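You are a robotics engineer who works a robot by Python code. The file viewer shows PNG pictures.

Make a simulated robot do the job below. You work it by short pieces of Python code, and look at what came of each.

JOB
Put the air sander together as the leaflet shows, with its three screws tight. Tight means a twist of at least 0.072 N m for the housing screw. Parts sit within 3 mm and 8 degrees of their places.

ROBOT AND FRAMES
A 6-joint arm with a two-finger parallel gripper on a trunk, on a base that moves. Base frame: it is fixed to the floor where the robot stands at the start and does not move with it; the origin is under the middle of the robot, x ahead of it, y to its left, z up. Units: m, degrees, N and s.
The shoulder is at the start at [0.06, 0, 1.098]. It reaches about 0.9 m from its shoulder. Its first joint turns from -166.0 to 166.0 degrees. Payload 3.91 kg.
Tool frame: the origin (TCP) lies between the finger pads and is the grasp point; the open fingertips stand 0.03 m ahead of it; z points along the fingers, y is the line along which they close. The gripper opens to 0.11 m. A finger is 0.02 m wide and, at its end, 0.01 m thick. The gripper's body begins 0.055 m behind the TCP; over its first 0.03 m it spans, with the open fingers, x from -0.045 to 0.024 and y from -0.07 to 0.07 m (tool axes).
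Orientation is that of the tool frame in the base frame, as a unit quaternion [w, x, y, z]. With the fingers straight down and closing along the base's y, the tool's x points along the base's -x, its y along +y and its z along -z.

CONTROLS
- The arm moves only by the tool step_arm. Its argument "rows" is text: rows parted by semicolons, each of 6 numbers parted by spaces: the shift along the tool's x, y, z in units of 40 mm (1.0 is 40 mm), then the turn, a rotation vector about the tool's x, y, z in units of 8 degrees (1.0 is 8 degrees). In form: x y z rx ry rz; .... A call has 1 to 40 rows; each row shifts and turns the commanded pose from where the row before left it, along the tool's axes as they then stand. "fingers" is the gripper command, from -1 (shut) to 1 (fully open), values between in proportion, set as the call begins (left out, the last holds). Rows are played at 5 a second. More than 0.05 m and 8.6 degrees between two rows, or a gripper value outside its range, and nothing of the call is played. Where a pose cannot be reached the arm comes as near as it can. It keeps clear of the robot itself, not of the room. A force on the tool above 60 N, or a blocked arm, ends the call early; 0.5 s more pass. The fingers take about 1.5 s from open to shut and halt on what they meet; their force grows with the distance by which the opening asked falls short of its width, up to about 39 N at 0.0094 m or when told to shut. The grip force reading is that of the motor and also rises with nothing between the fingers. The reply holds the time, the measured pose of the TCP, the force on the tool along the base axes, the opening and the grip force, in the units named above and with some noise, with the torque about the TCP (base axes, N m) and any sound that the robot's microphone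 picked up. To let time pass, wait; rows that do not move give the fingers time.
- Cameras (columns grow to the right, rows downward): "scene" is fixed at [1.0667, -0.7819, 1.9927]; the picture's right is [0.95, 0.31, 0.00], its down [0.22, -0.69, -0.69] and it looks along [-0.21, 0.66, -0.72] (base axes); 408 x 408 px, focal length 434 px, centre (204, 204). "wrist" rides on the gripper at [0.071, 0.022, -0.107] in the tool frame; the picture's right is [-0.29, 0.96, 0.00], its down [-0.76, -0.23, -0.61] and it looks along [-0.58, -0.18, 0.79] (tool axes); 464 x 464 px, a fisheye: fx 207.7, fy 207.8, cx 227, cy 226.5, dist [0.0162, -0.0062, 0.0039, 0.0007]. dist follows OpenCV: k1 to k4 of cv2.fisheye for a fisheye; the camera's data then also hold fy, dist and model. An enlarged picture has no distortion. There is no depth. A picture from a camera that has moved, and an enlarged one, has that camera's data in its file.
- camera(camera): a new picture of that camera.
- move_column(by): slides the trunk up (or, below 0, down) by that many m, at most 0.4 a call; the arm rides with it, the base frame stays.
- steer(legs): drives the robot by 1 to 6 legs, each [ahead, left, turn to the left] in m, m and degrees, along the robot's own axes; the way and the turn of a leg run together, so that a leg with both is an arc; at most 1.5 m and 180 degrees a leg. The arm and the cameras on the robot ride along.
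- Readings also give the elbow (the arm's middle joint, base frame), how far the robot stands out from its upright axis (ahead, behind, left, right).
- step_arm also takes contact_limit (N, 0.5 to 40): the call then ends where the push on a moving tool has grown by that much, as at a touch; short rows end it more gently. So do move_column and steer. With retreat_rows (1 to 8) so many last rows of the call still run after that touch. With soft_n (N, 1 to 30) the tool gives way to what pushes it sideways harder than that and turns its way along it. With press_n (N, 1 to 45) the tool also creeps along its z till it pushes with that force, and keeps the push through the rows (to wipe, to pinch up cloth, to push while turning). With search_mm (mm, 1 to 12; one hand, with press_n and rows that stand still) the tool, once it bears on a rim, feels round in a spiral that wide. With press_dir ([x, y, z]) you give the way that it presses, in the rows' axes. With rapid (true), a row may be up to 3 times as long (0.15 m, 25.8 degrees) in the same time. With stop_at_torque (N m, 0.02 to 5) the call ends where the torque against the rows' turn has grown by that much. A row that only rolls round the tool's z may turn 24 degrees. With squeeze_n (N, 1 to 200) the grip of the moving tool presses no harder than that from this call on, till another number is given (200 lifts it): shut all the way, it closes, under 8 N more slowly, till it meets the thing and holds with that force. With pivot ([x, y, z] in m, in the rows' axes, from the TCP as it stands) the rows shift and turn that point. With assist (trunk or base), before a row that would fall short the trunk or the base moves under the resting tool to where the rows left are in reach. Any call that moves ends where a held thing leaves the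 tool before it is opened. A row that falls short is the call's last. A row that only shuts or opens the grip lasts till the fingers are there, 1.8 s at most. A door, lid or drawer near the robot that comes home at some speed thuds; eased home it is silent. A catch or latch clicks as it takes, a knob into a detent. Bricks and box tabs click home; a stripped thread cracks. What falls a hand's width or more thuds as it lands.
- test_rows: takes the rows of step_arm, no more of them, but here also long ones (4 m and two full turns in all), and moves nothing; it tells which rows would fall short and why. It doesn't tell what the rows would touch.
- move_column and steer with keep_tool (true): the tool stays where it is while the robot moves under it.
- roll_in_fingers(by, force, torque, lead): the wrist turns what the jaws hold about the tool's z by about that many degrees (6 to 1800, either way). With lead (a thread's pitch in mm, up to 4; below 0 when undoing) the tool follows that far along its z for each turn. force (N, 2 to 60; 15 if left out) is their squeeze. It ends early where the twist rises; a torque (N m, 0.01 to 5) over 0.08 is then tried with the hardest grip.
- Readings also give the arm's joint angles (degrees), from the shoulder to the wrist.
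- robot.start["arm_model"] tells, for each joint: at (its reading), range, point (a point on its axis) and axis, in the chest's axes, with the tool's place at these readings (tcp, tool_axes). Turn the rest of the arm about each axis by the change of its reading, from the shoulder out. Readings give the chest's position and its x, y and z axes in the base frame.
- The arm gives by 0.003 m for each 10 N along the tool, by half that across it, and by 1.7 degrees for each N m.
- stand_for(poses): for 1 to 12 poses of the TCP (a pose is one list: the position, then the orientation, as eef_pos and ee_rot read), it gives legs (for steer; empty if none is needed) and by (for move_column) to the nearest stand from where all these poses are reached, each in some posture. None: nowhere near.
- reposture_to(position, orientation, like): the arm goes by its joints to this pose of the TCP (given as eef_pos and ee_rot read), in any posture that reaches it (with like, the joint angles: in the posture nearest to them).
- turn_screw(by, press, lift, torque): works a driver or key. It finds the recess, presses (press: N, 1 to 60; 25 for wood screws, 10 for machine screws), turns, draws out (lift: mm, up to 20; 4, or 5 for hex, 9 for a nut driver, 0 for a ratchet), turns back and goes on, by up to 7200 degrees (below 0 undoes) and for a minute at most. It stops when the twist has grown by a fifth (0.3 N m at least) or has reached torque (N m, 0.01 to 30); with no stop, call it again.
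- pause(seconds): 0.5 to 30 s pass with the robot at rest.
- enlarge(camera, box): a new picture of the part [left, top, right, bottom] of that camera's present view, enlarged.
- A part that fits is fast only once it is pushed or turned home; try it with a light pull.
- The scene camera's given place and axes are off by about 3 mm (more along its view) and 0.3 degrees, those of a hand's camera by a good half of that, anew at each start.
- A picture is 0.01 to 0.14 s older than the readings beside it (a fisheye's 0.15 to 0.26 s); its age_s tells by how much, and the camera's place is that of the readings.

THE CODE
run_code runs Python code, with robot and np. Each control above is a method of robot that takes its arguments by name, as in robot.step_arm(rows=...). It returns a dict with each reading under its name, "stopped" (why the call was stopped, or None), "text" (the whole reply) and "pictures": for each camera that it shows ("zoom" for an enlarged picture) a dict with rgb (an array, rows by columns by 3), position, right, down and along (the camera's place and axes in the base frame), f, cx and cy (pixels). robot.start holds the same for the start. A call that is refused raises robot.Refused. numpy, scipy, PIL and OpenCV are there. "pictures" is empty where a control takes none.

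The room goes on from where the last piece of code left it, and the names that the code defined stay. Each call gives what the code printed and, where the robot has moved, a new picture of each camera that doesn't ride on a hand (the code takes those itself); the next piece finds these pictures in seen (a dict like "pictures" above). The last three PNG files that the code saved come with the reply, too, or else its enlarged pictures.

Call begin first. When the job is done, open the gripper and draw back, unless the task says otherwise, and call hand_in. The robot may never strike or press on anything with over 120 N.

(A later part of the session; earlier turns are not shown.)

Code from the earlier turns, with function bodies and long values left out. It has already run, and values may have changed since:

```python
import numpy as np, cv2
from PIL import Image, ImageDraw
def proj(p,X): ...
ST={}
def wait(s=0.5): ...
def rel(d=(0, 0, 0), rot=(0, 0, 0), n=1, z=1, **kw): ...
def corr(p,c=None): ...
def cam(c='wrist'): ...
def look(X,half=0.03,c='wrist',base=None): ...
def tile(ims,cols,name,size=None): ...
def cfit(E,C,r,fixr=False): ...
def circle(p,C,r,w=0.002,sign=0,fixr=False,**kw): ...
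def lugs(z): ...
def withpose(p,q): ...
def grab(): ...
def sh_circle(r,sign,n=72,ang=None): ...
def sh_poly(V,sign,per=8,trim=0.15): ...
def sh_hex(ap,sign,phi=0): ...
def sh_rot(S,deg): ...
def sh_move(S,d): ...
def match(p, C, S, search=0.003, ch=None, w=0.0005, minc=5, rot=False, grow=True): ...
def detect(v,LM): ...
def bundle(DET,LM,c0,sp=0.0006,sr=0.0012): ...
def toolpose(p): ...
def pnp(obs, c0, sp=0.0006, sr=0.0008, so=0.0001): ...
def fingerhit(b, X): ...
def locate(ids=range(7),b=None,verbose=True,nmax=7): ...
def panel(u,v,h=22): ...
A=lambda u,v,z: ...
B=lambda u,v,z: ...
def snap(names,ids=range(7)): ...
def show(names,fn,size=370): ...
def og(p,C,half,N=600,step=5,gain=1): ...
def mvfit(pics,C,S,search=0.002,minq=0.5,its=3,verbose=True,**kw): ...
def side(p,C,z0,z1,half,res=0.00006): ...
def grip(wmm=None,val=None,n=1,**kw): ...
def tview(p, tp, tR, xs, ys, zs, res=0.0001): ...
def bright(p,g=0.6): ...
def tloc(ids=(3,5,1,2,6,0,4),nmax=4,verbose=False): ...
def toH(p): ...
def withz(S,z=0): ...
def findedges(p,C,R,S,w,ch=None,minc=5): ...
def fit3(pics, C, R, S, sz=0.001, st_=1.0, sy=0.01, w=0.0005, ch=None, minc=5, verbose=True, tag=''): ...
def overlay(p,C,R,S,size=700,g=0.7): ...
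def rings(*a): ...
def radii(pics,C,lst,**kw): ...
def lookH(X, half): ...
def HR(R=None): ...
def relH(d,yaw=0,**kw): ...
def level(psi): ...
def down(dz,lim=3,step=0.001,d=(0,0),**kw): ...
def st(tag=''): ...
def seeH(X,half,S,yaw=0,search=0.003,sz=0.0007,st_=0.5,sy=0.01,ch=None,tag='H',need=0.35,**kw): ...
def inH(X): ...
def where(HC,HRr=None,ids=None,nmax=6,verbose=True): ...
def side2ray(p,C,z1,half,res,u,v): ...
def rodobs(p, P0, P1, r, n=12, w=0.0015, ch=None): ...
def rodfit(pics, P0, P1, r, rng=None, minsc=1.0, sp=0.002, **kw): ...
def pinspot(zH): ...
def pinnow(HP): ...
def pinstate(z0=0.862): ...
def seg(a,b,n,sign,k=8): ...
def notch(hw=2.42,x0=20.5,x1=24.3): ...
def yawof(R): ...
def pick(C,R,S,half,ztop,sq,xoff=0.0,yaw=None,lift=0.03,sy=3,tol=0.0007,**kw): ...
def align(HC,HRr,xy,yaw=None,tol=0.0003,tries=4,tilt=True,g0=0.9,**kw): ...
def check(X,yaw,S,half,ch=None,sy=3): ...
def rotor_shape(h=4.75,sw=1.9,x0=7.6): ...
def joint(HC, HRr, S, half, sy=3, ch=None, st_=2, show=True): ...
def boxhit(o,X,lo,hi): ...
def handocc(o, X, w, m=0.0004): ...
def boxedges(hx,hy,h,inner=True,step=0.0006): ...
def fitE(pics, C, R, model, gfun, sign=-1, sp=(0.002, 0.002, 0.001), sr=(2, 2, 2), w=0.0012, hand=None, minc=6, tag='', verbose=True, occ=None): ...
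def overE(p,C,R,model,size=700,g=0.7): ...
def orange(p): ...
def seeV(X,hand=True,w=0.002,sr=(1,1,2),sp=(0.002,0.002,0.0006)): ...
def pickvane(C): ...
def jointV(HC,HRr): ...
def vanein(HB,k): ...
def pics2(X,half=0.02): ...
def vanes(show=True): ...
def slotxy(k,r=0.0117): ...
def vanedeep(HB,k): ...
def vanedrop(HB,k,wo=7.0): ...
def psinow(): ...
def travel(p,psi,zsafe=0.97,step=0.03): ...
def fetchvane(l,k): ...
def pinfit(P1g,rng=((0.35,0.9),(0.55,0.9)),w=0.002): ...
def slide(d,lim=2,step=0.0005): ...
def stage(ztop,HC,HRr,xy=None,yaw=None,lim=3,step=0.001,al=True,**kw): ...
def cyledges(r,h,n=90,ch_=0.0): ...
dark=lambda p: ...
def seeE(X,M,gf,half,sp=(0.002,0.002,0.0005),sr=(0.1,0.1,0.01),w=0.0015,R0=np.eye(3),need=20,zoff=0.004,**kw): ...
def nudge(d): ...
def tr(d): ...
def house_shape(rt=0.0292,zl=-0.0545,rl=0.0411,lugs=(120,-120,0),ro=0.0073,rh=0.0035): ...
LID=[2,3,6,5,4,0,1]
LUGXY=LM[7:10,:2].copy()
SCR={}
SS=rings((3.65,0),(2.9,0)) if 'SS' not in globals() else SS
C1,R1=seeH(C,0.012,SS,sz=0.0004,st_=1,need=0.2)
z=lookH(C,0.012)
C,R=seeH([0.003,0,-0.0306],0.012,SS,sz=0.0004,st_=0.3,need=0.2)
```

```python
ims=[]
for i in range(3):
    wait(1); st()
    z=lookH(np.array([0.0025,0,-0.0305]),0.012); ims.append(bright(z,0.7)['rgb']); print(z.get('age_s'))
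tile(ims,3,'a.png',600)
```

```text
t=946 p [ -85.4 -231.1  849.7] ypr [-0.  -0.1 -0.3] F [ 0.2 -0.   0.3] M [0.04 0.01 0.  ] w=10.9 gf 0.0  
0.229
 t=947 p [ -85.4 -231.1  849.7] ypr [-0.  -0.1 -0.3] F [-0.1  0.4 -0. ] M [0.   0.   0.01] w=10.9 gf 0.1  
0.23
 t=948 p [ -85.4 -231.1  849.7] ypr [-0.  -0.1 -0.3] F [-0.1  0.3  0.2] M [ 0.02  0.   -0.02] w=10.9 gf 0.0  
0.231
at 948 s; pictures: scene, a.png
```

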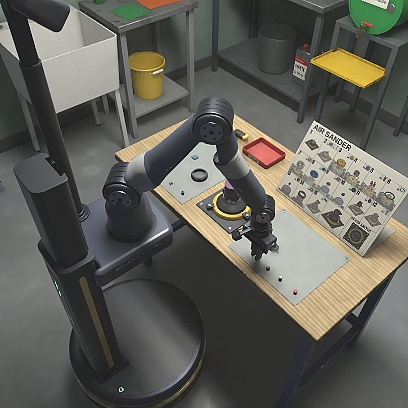

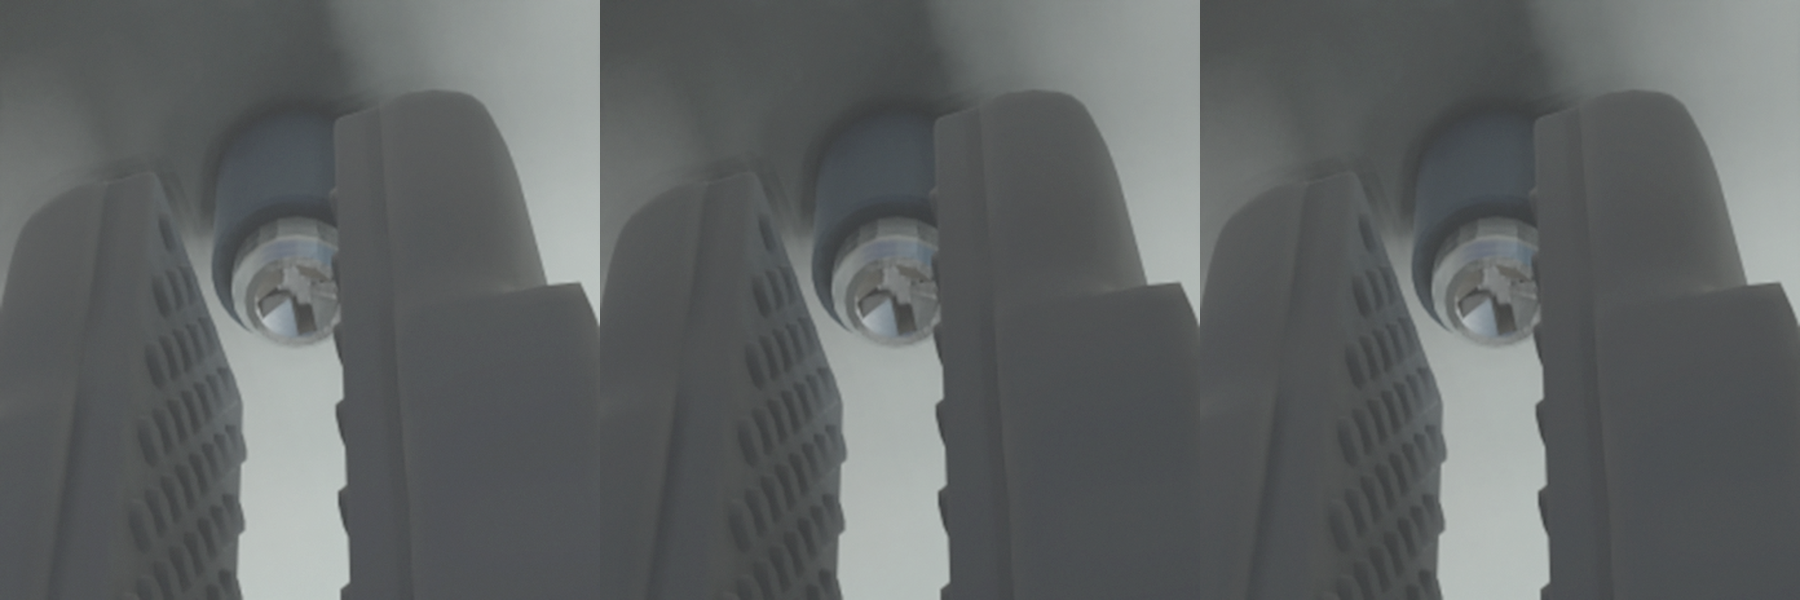

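```python
r=down(0.0045,lim=2,step=0.0004); s=r['stopped']; wait(); st(str(s)[:30])
C,R=seeH([0.0025,0,-0.028],0.012,SS,sz=0.0006,st_=0.3,need=0.2)
```

```text
stopped in row 9: the force on t=951 p [ -84.5 -229.5  847.1] ypr [ 0.1 -0.  -0.4] F [ 1.4 -1.5  1.4] M [-0.02 -0.04  0.  ] w=10.8 gf 0.0  
H C [  2.54  -0.24 -28.28] yaw,pitch,roll [ 0.    0.02 -0.03] sd [0.19 0.06 0.35 0.27 0.27 0.01] inl 102/144 bias 0.00
at 951 s; pictures: scene, 3095_zoom.png
```

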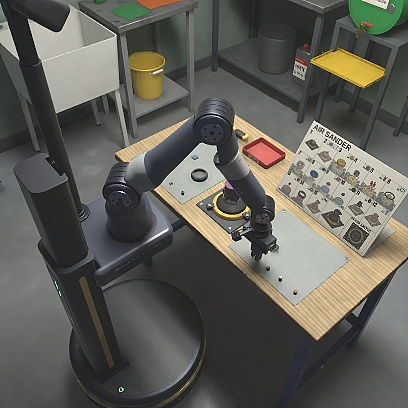

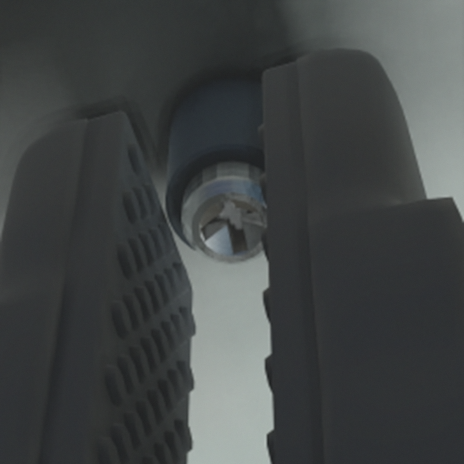

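```python
grip(val=-1,squeeze_n=14); wait(0.8); st()
if 0.007<ST['r']['grip_width']<0.0102:
    r=down(-0.022,lim=5,step=0.002); wait(); st(str(r['stopped'])[:30])
    C,R=seeH([0.0025,0,-0.028],0.012,SS,sz=0.0006,st_=2,need=0.15)
z=lookH(np.array([0.0025,0,-0.035]),0.014); s=look(ST['p']+[0,0,-0.035],0.04,'scene')
tile([bright(z,0.7)['rgb'],bright(s,0.7)['rgb']],2,'a.png',800)
```

```text
t=953 p [ -84.5 -229.3  847.2] ypr [-0.  -0.1 -0.3] F [-0.5  0.5  1.7] M [-0.02  0.01  0.05] w=7.9 gf 27.6  
None t=956 p [ -85.2 -231.6  869. ] ypr [-0.  -0.1 -0.3] F [ 0.1 -0.5  0. ] M [ 0.    0.01 -0.02] w=7.9 gf 27.6  
H C [  1.48  -1.66 -27.84] yaw,pitch,roll [ 0.07 -3.69  2.32] sd [0.27 0.09 0.49 1.   0.84 0.01] inl 47/144 bias -0.00
at 956 s; pictures: scene, a.png
```

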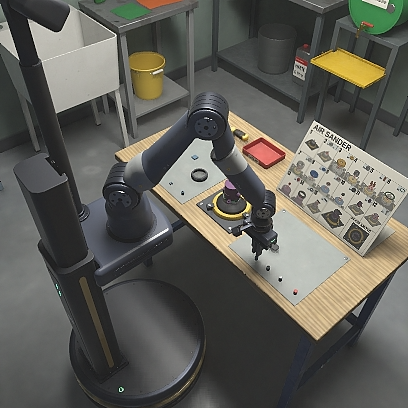

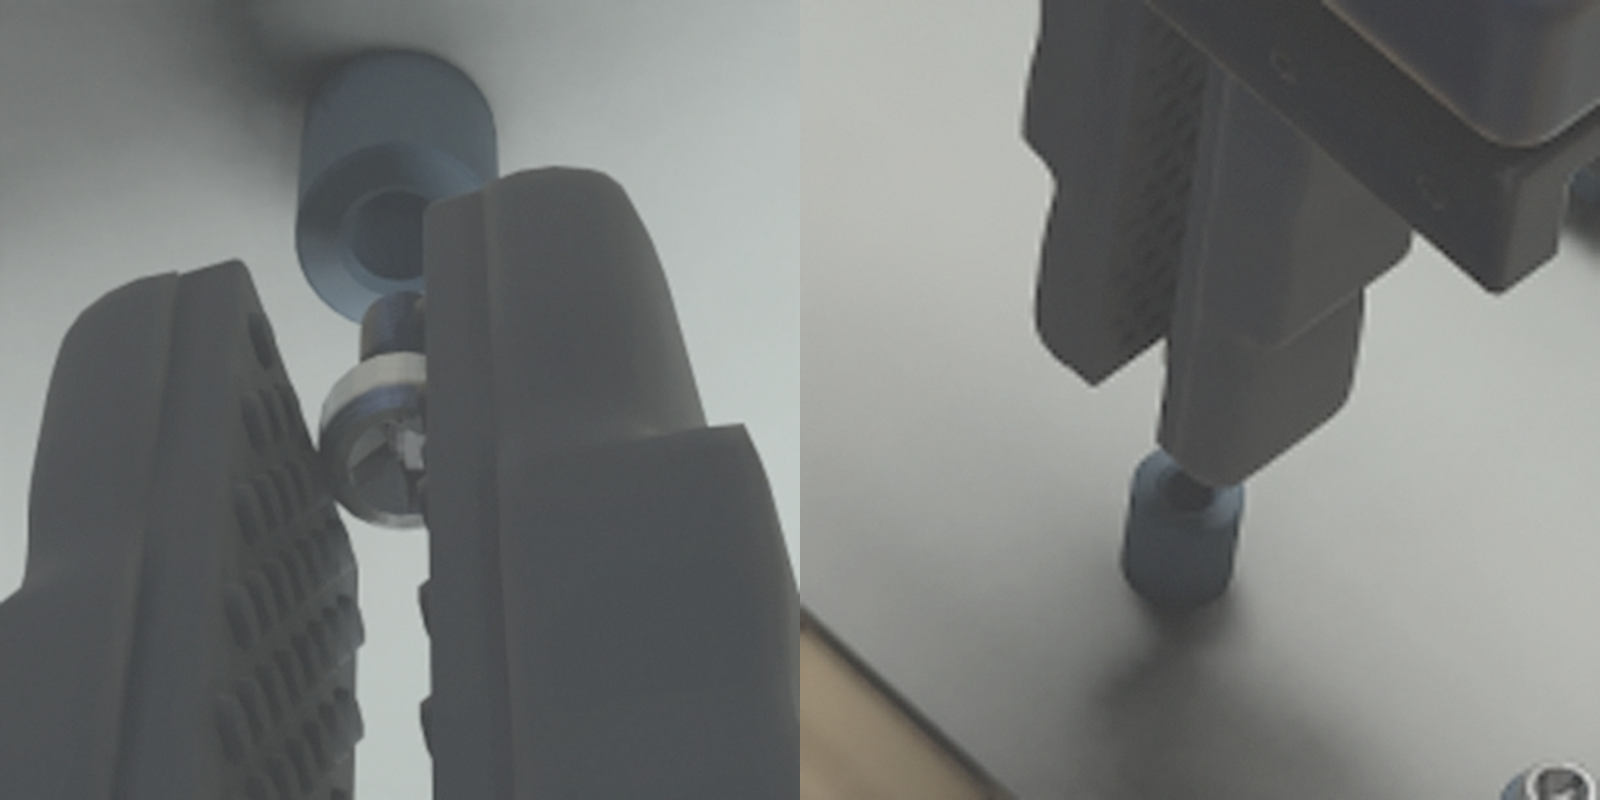

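```python
r=down(-0.03,lim=5,step=0.005); wait(1); st()
z=lookH(np.array([0.0025,0,-0.034]),0.009)
print({k:(v if k!='rgb' else v.shape) for k,v in z.items()})
def drawH(z,curves,size=1000,g=0.7):
    im=Image.fromarray(bright(z,g)['rgb']).resize((size,size),Image.LANCZOS); k=size/z['rgb'].shape[1]; dr=ImageDraw.Draw(im)
    for P,col in curves:
        uv=np.array([proj(z,q) for q in P]).reshape(-1,2)
        for u,v in uv: 
            x,y=(u+0.5)*k,(v+0.5)*k; dr.ellipse([x-1,y-1,x+1,y+1],fill=col)
    return im
def circ(x,y,zz,r,n=48):
    t=np.linspace(0,2*np.pi,n,endpoint=False); return np.stack([x+r*np.cos(t),y+r*np.sin(t),zz+0*t],1)/1000
x0,y0,z0=2.5,0.0,-28.0
drawH(z,[(circ(x0,y0,z0,3.65),'red'),(circ(x0,y0,z0,2.9),'red'),(circ(x0,y0,z0-1.7,4.4),'yellow'),(circ(x0,y0,z0-4,4.4),'lime'),(circ(x0,y0,z0-14,2.4),'cyan'),(circ(x0,y0,z0-16,2.4),'magenta')]).save('z.png')
```

```text
t=958 p [ -85.5 -229.3  899.2] ypr [-0.  -0.1 -0.3] F [ 0.3 -0.1  0.1] M [-0.01  0.01  0.  ] w=7.9 gf 27.5  
{'position': array([-0.1598, -0.2049,  1.0065]), 'right': array([ 0.2931,  0.9561, -0.0036]), 'down': array([ 0.7586, -0.2302,  0.6095]), 'along': array([ 0.5819, -0.1814, -0.7927]), 'f': 1730.9, 'cx': 227.6, 'cy': 476.1, 'age_s': 0.22, 'rgb': (464, 464, 3), 'cam': 'wrist', 'raw': {'position': array([-0.1581, -0.2061,  1.0061]), 'right': array([ 0.2909,  0.9568, -0.0039]), 'down': array([ 0.7583, -0.2281,  0.6107]), 'along': array([ 0.5835, -0.1806, -0.7918])}, 'tcp': array([-0.0855, -0.2293,  0.8992]), 'tR': array([[-1.    ,  0.    ,  0.0016],
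       [ 0.    ,  1.    , -0.0054],
       [-0.0016, -0.0054, -1.    ]]), 'w': 0.0079}
at 958 s; pictures: scene, z.png
```

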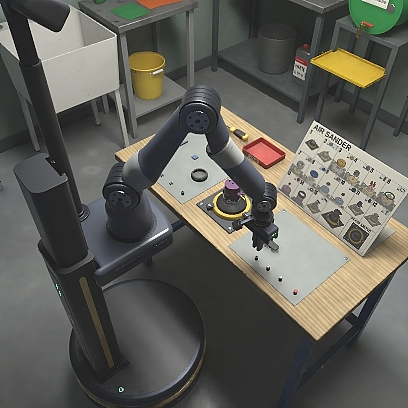

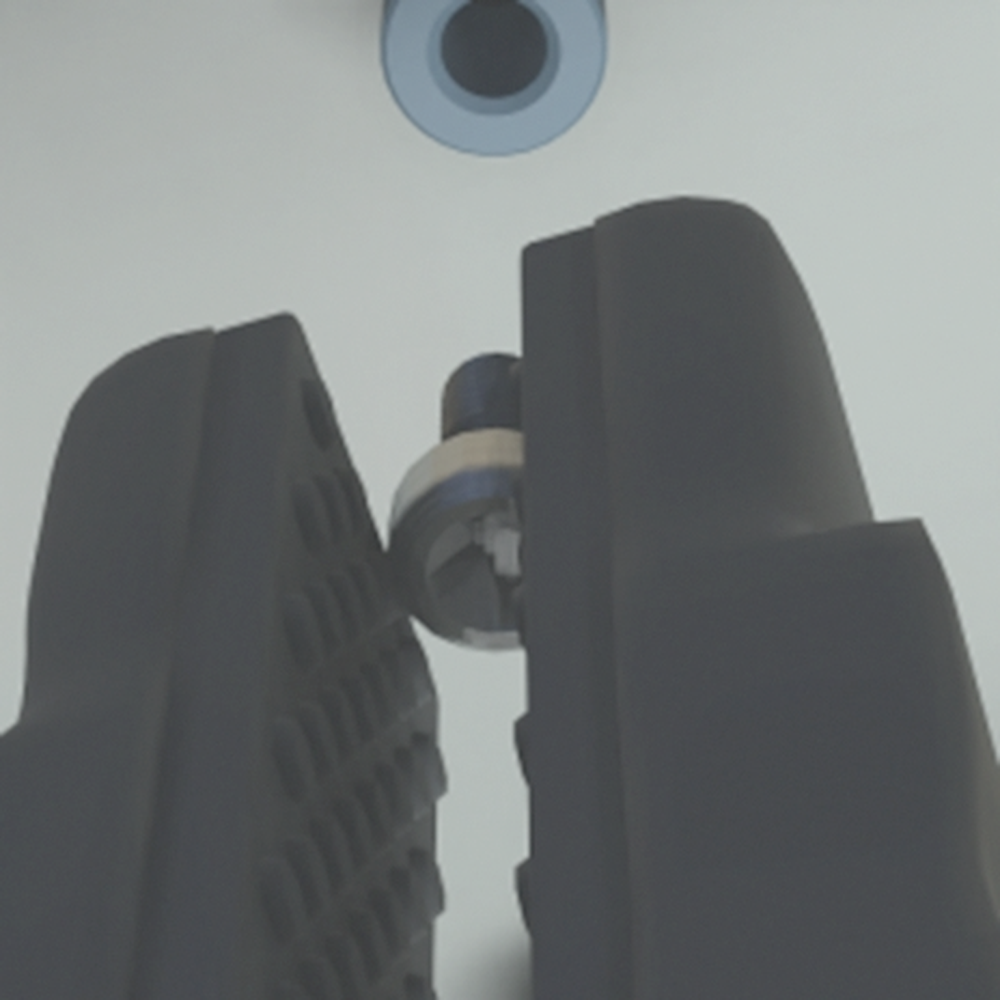

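```python
zH=toH(z); print({k:(v if k!='rgb' else v.shape) for k,v in zH.items() if k in('position','right','down','along')})
x0,y0,z0=2.5,0.0,-28.0
im=drawH(zH,[(circ(x0,y0,z0,3.65),'red'),(circ(x0,y0,z0,2.9),'red'),(circ(x0,y0,z0-1.7,4.4),'yellow'),(circ(x0,y0,z0-4,4.4),'lime'),(circ(x0,y0,z0-14,2.4),'cyan'),(circ(x0,y0,z0-16,2.4),'magenta')],size=1856)
im.crop((600,550,1200,1300)).resize((960,1200),Image.LANCZOS).save('z.png')
```

```text
{'position': array([-0.0735,  0.023 ,  0.1071]), 'right': array([0.2928, 0.9562, 0.0002]), 'down': array([ 0.7601, -0.2329,  0.6066]), 'along': array([ 0.5801, -0.1775, -0.795 ])}
at 958 s; pictures: z.png
```

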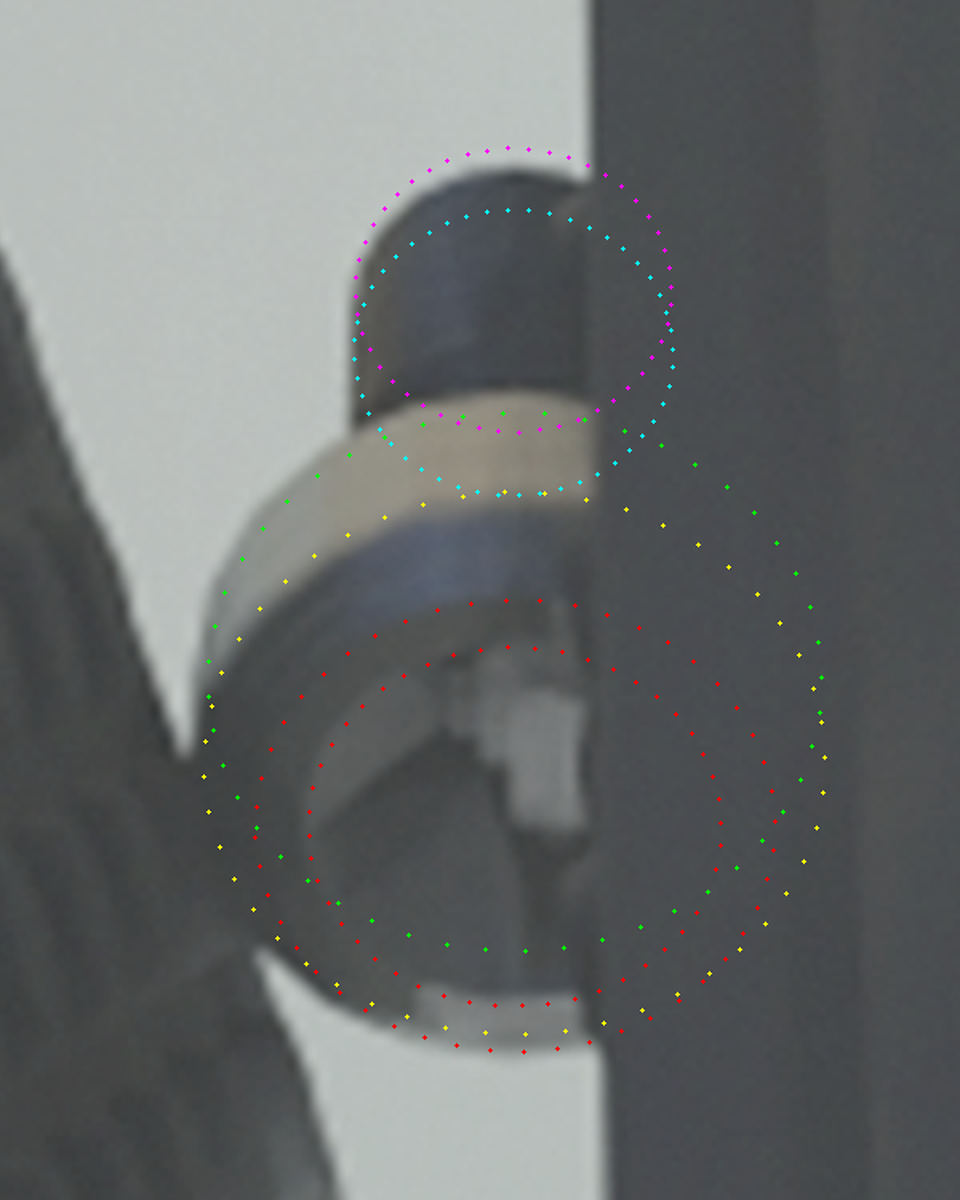

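```python
HS=np.array([0.0025,0.0,-0.028]); LT=0.0163
HOLE={0:np.array([0.01545,0.0472,0.8697]),1:np.array([0.05165,-0.0141,0.8697]),2:np.array([-0.01955,-0.01485,0.8697])}
PSI={0:-89.8,1:150.2,2:30.2}
def overlug(k,h):
    u=np.array([np.cos(np.radians(PSI[k])),np.sin(np.radians(PSI[k])),0])
    return HOLE[k]-u*HS[0]+[0,0,h-HS[2]+LT]
P=overlug(0,0.075); print(P)
travel(P,PSI[0],zsafe=0.99); wait(); st()
tloc(LID,6,True); print(ST['tp']*1000)
w=cam('wrist'); Image.fromarray(w['rgb']).resize((928,928),Image.LANCZOS).save('w.png')
```

```text
[0.0154 0.0497 0.989 ]
 t=965 p [ 16.6  48.3 989.5] ypr [-89.8   0.   -0.3] F [-0.2  0.3 -0.2] M [-0.02 -0.    0.  ] w=7.9 gf 28.0  
locate [2, 6, 4, 0, 1] res mrad [0.04 0.03 0.03 0.05 0.04] tcp [ 15.91  49.05 988.66] ypr [-90.01   0.03  -0.16]
[ 15.9124  49.0546 988.6582]
at 965 s; pictures: scene, w.png
```

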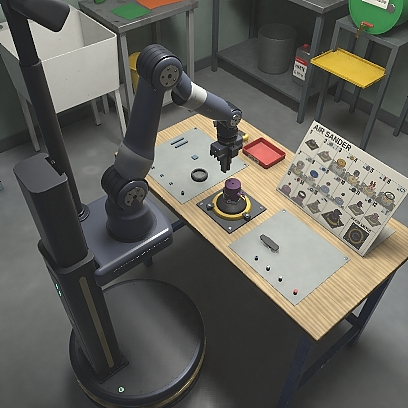

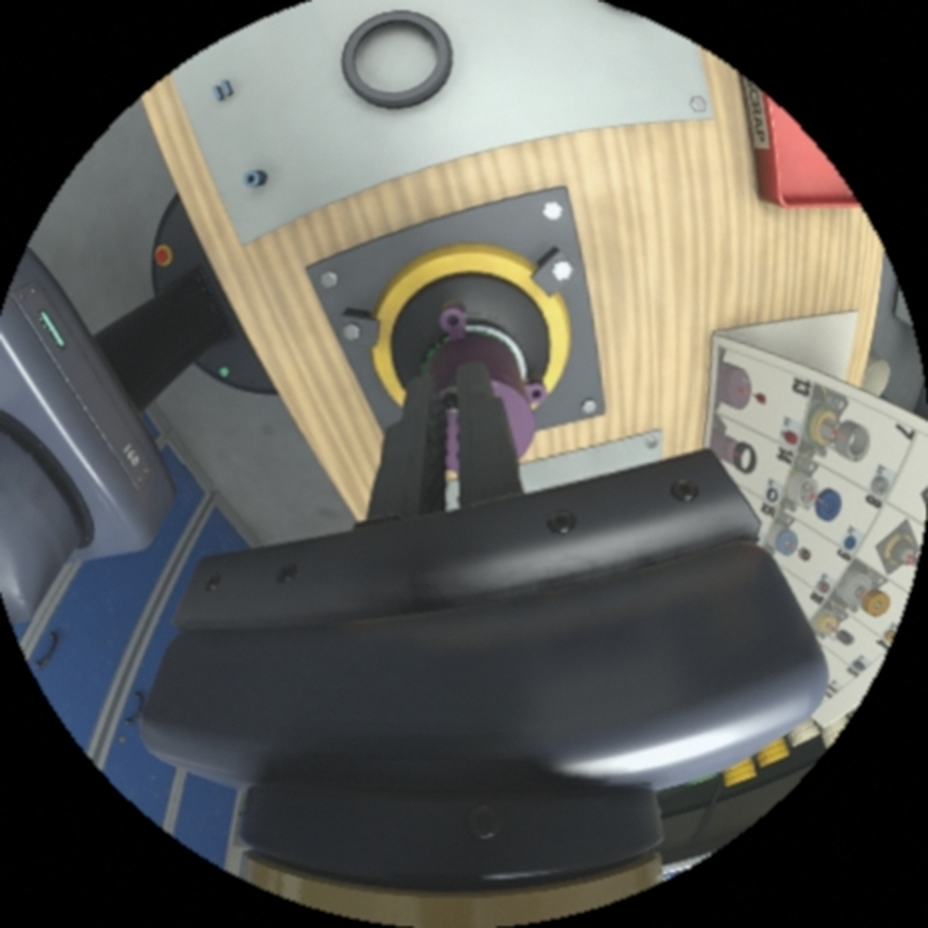

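```python
TIP=HS-[0,0,LT]; I3=np.eye(3)
AIM={k:(HOLE[k][:2]*0.5+np.array(LUGXY[k])[:2]*0.5) for k in range(3)}
print(AIM)
ok=stage(0.8697+0.012,TIP,I3,xy=AIM[0],lim=4,step=0.004,tilt=False)
X,Rw=align(TIP,I3,AIM[0],tilt=False)
def lugview(k,half=0.011,name='z.png'):
    X,Rw=where(TIP,I3,verbose=False)
    z=corr(look((X+HOLE[k])/2+[0,0,0.003],half,base=ST['b']),ST['c'])
    h=HOLE[k]*1000; x=X*1000
    im=drawH(z,[(circ(*h,2.85),'red'),(circ(*h,3.5),'red'),(circ(x[0],x[1],x[2]+1.1,2.45),'cyan'),(circ(x[0],x[1],x[2]+12,4.55),'lime'),(circ(x[0],x[1],h[2],2.45,24),'yellow')],size=1100)
    im.save(name); return z
z=lugview(0)
```

```text
{0: array([0.0157, 0.0469]), 1: array([ 0.0517, -0.0145]), 2: array([-0.0195, -0.015 ])}
  part [ 15.89  46.43 944.37] ypr [-90.01   0.03  -0.16] err [-0.23  0.51]
  part [ 15.65  47.   944.21] ypr [-90.01   0.02  -0.17] err [ 0.01 -0.06]
 t=971 p [ 16.1  48.6 926.6] ypr [-89.8   0.   -0.3] F [ 0.2 -0.1 -0.1] M [-0.02 -0.02  0.01] w=7.9 gf 27.6  
  now [ 15.99  47.05 881.66] [-90.02   0.09  -0.05]
  part [ 15.99  47.05 881.66] ypr [-90.02   0.09  -0.06] err [-0.33 -0.11]
  part [ 15.39  47.31 881.56] ypr [-90.02   0.08  -0.06] err [ 0.27 -0.37]
  part [ 15.25  46.51 881.64] ypr [-90.01   0.04  -0.16] err [0.42 0.43]
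  part [ 15.78  47.53 881.26] ypr [-90.     0.01  -0.19] err [-0.11 -0.6 ]
at 976 s; pictures: scene, z.png
```

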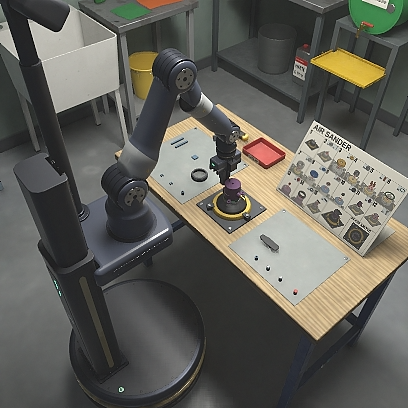

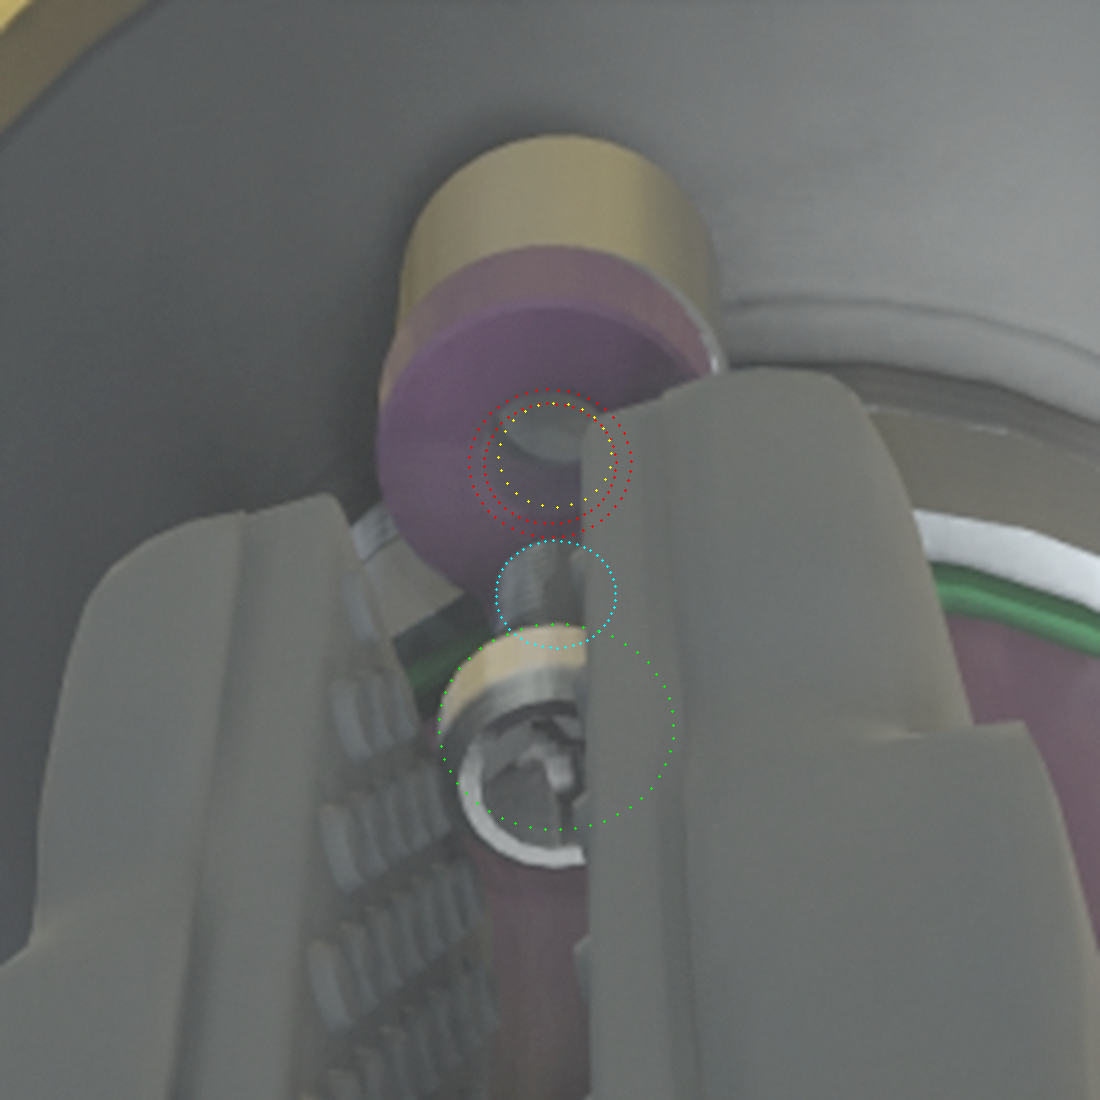

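```python
X,Rw=where(TIP,I3,verbose=False)
e=AIM[0]-X[:2]
r=down(X[2]-0.8725,lim=3,step=0.0015,d=tuple(e*0.6)); wait(); st(str(r['stopped'])[:20])
X,Rw=where(TIP,I3,verbose=False); print(X*1000)
ok=stage(0.8660,TIP,I3,xy=AIM[0],lim=2.5,step=0.0005,al=False)
z=lugview(0)
```

```text
None t=978 p [ 17.2  48.3 916. ] ypr [-89.8   0.   -0.3] F [-0.3  0.  -0.2] M [-0.01  0.02 -0.02] w=7.9 gf 27.0  
[ 15.547   46.5771 871.8974]
 t=981 p [ 16.8  48.6 911. ] ypr [-89.8   0.   -0.3] F [ 0.2 -0.1 -0.4] M [-0.01  0.    0.  ] w=7.9 gf 27.7  
  now [ 16.29  46.32 866.25] [-90.     0.02  -0.16]
at 981 s; pictures: scene, z.png
```

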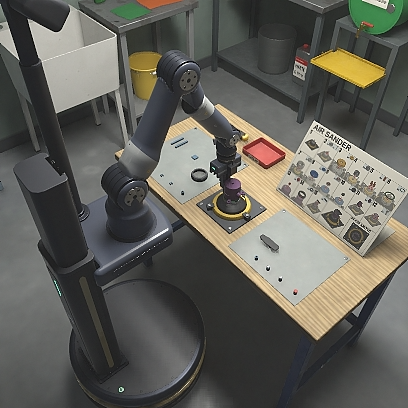

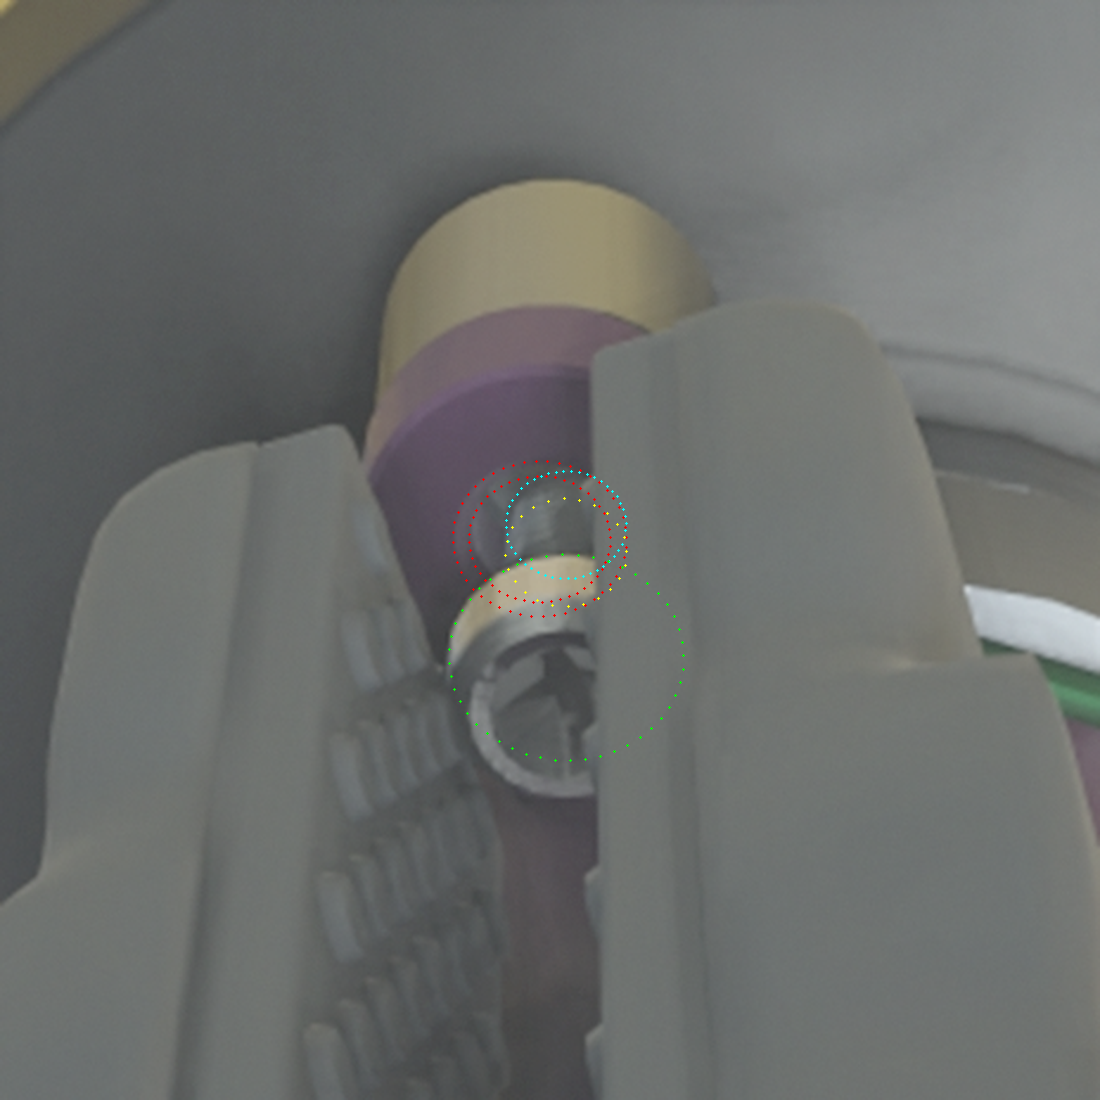

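```python
X,Rw=align(TIP,I3,LUGXY[0],tilt=False,g0=0.6,tol=0.00035)
ok=stage(0.8605,TIP,I3,lim=2.5,step=0.0004,al=False)
print(ST['r']['text'])
z=lugview(0)
```

```text
part [ 16.29  46.32 866.25] ypr [-90.01   0.02  -0.16] err [-0.42  0.35]
  part [ 15.26  46.88 866.33] ypr [-89.99  -0.02  -0.09] err [ 0.61 -0.21]
  part [ 15.88  46.76 866.37] ypr [-89.99  -0.02  -0.1 ] err [-0.   -0.09]
stopped in row 16: t=988 p [ 16.6  47.8 904.4] ypr [-89.8  -0.1  -0.3] F [ 2.  -1.3  0.5] M [-0.07 -0.02  0.04] w=7.9 gf 27.2  
  now [ 15.73  46.26 860.2 ] [-90.01  -0.07  -0.16]
clock: 988.3
eef_pos: [0.7874, 0.3515, 0.9044]
ee_rot: [0.003, 0.276, 0.961, 0.0]
wrist_force: [1.3, 1.1, 0.1]
mean force: [2.14, 0.99, 0.46]
moment: [-0.02, -0.07, 0.04]
grip_width: 0.0079
gripper_force: 27.2
joint angles: [3.5, 39.5, 0.0, 103.7, -0.3, 36.7, 86.5]
elbow: [0.6798, 0.2082, 1.3944]
trunk travel left (down, up): [-0.538, 0.052]
robot x, y, heading: [0.5276, -0.0108, 57.7]
stands out: [0.502, 0.296, 0.296, 0.296]
chest position: [0.5273, -0.0113, 1.0967]
chest axes: [[0.5364, 0.844, -0.0008], [-0.844, 0.5364, -0.0003], [0.0002, 0.0009, 1.0]]
at 988 s; pictures: scene, z.png
```

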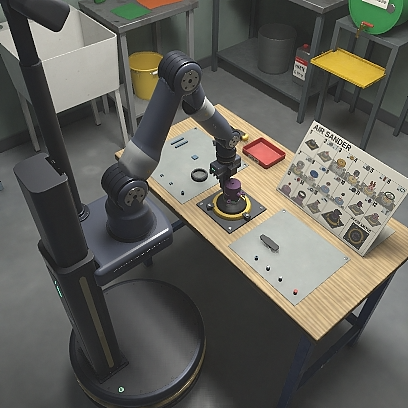

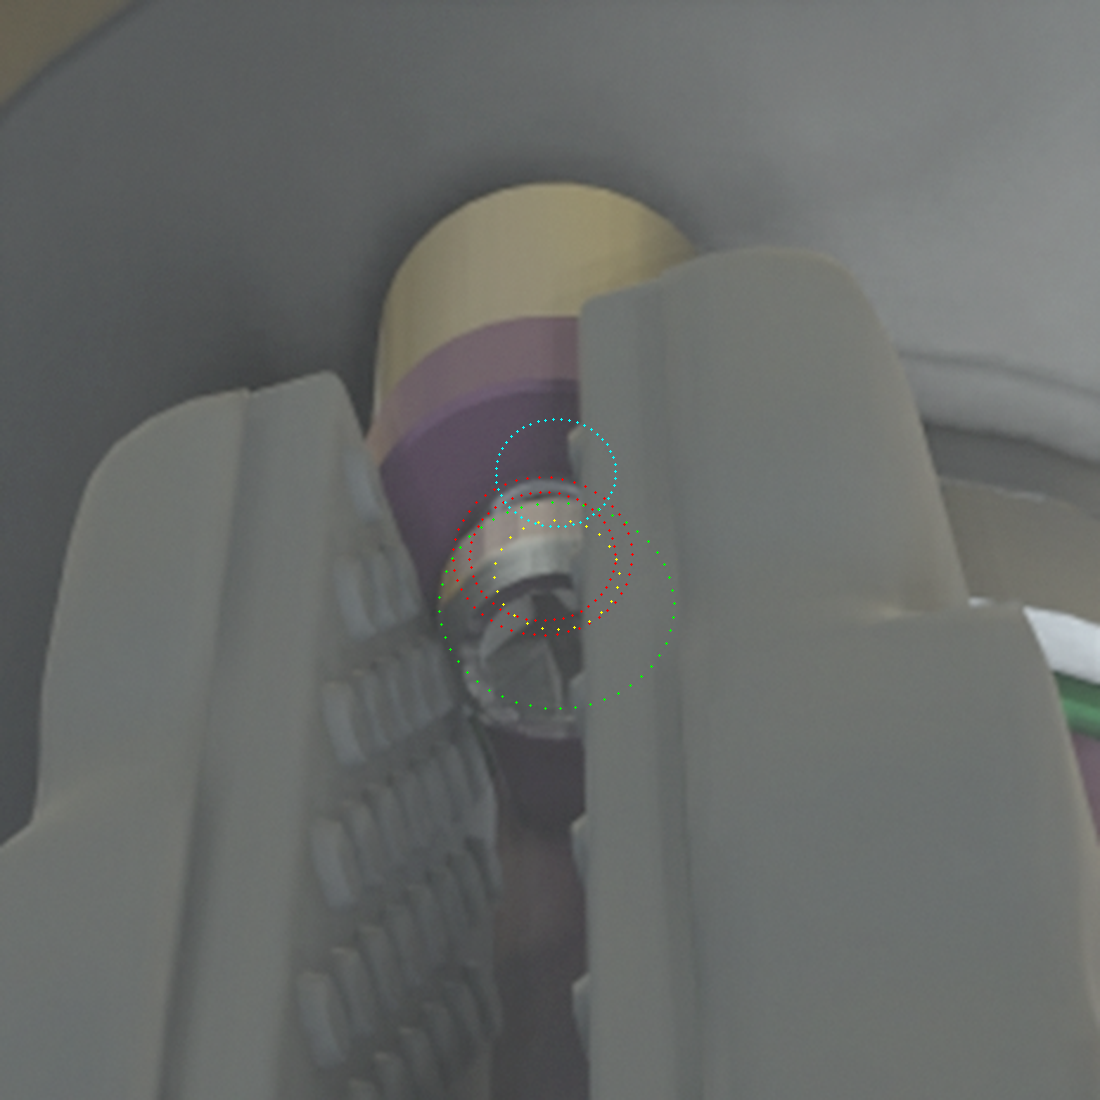

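```python
X,Rw=where(TIP,I3,verbose=False)
r=down(0.0016,lim=3,step=0.0003); print(r['stopped']); wait(); st()
X,Rw=where(TIP,I3,verbose=False); print(X*1000)
z=lugview(0)
```

```text
stopped in row 5: the force on the tool changed by as much as was asked; the commanded pose now lies on the row's line, as far along as the tool got
 t=990 p [ 16.6  47.7 904.4] ypr [-89.8   0.   -0.3] F [ 0.5  1.7 -0.9] M [ 0.04 -0.01  0.  ] w=7.8 gf 26.5  
[ 15.7725  46.3199 860.2627]
at 990 s; pictures: scene, z.png
```

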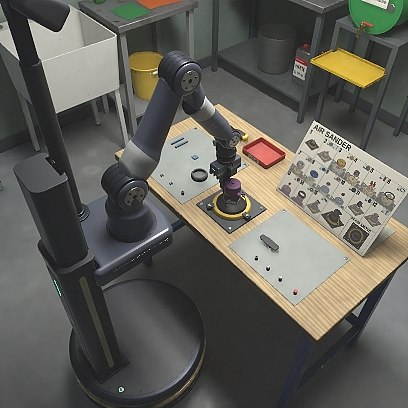

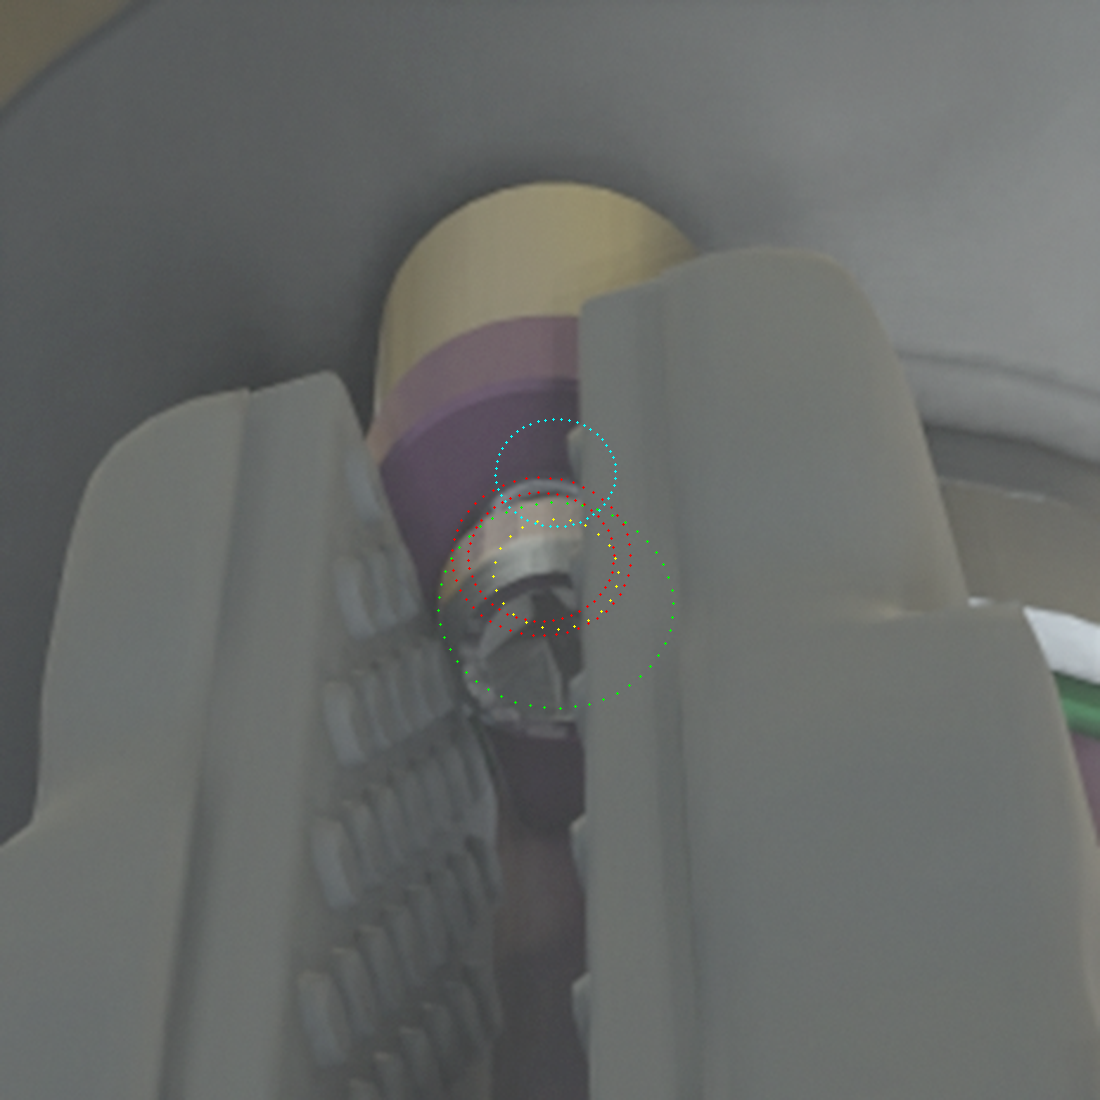

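```python
grip(15); wait(1); st()
r=down(-0.02,lim=4,step=0.002); wait(); st(str(r['stopped'])[:20])
tloc(LID,6,True)
SC={}
def headfit(k,ztop=0.8765,show='z.png',sz=0.0006):
    X=np.r_[np.array(LUGXY[k])[:2],ztop]
    z=corr(look(X,0.011,base=ST['b']),ST['c'])
    C,R=fit3([z],X,np.eye(3),SS,sz=sz,st_=1.5,tag='head%d'%k)
    im=drawH(z,[(circ(*(C*1000),3.65),'red'),(circ(*(C*1000),2.9),'red'),(circ(*(HOLE[k]*1000),7.5),'yellow')],size=900)
    if show: im.save(show)
    return C,z
C,z=headfit(0)
```

```text
t=992 p [ 16.5  48.1 904.1] ypr [-89.8   0.1  -0.1] F [ 0.2  0.2 -0. ] M [ 0.02 -0.03 -0.02] w=14.9 gf 0.1  
None t=995 p [ 15.7  48.8 925.9] ypr [-89.8   0.1  -0.1] F [ 0.1  0.3 -0.1] M [ 0.01 -0.03  0.  ] w=14.9 gf 0.0  
locate [2, 6, 4, 0] res mrad [0.03 0.04 0.04 0.05] tcp [ 16.42  49.06 924.79] ypr [-89.99   0.06  -0.11]
head0 C [ 15.74  46.21 875.76] yaw,pitch,roll [ 0.   -0.64  0.3 ] sd [0.06 0.21 0.42 0.57 0.64 0.01] inl 112/144 bias -0.00
at 995 s; pictures: scene, z.png
```

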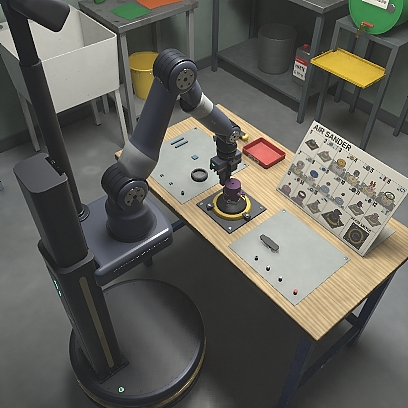

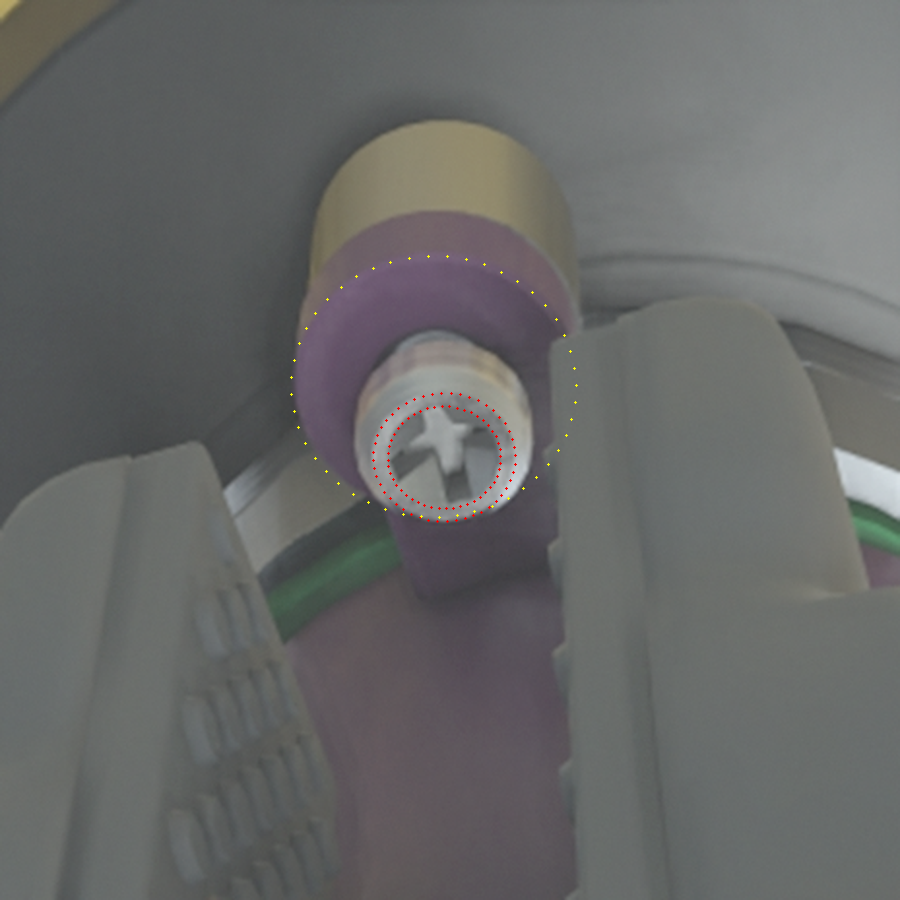

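```python
def getscrew(key):
    grip(20); wait()
    travel(SCR[key]+[-0.0025,0,0.043],0,zsafe=0.99); grip(11.0); wait(1.5); st()
    C,R=seeH(SCR[key]-ST['p'],0.012,SS,sz=0.0004,st_=0.3,need=0.25)
    relH([C[0]-0.0025,C[1]-0.0001,C[2]+0.0335],0,n=3); wait(); st()
    for i in range(3):
        C,R=seeH([0.0025,0,-0.0335],0.012,SS,sz=0.0003,st_=0.3,need=0.2)
        if abs(C[1])<0.0004 and abs(C[0]-0.0025)<0.0007: break
        nudge([(C[0]-0.0025)*0.6,C[1]*0.6])
    return C
C=getscrew('s2')
```

```text
t=1006 p [ -85.7 -286.   862.7] ypr [-0.2 -0.4  0. ] F [-0.2 -0.1 -0.1] M [ 0.    0.   -0.02] w=10.5 gf 0.1  
H C [  2.75  -0.96 -43.45] yaw,pitch,roll [ 0.   -0.08  0.09] sd [0.17 0.06 0.34 0.29 0.28 0.01] inl 38/144 bias -0.00
 t=1007 p [ -84.2 -287.5  852.7] ypr [-0.2 -0.4  0. ] F [-0.3 -0.3 -0.2] M [-0.   -0.01  0.03] w=10.5 gf 0.0  
H C [  1.1   -0.05 -33.71] yaw,pitch,roll [ 0.   -0.03  0.  ] sd [0.14 0.05 0.26 0.29 0.28 0.01] inl 51/144 bias 0.00
H C [  1.71  -0.57 -33.74] yaw,pitch,roll [ 0.   -0.03  0.02] sd [0.14 0.05 0.26 0.29 0.28 0.01] inl 56/144 bias -0.00
H C [  2.11  -0.34 -33.55] yaw,pitch,roll [ 0.   -0.12  0.06] sd [0.14 0.05 0.26 0.29 0.28 0.01] inl 54/144 bias 0.00
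at 1010 s; pictures: scene, 3289_zoom.png, 3292_zoom.png, 3295_zoom.png
```

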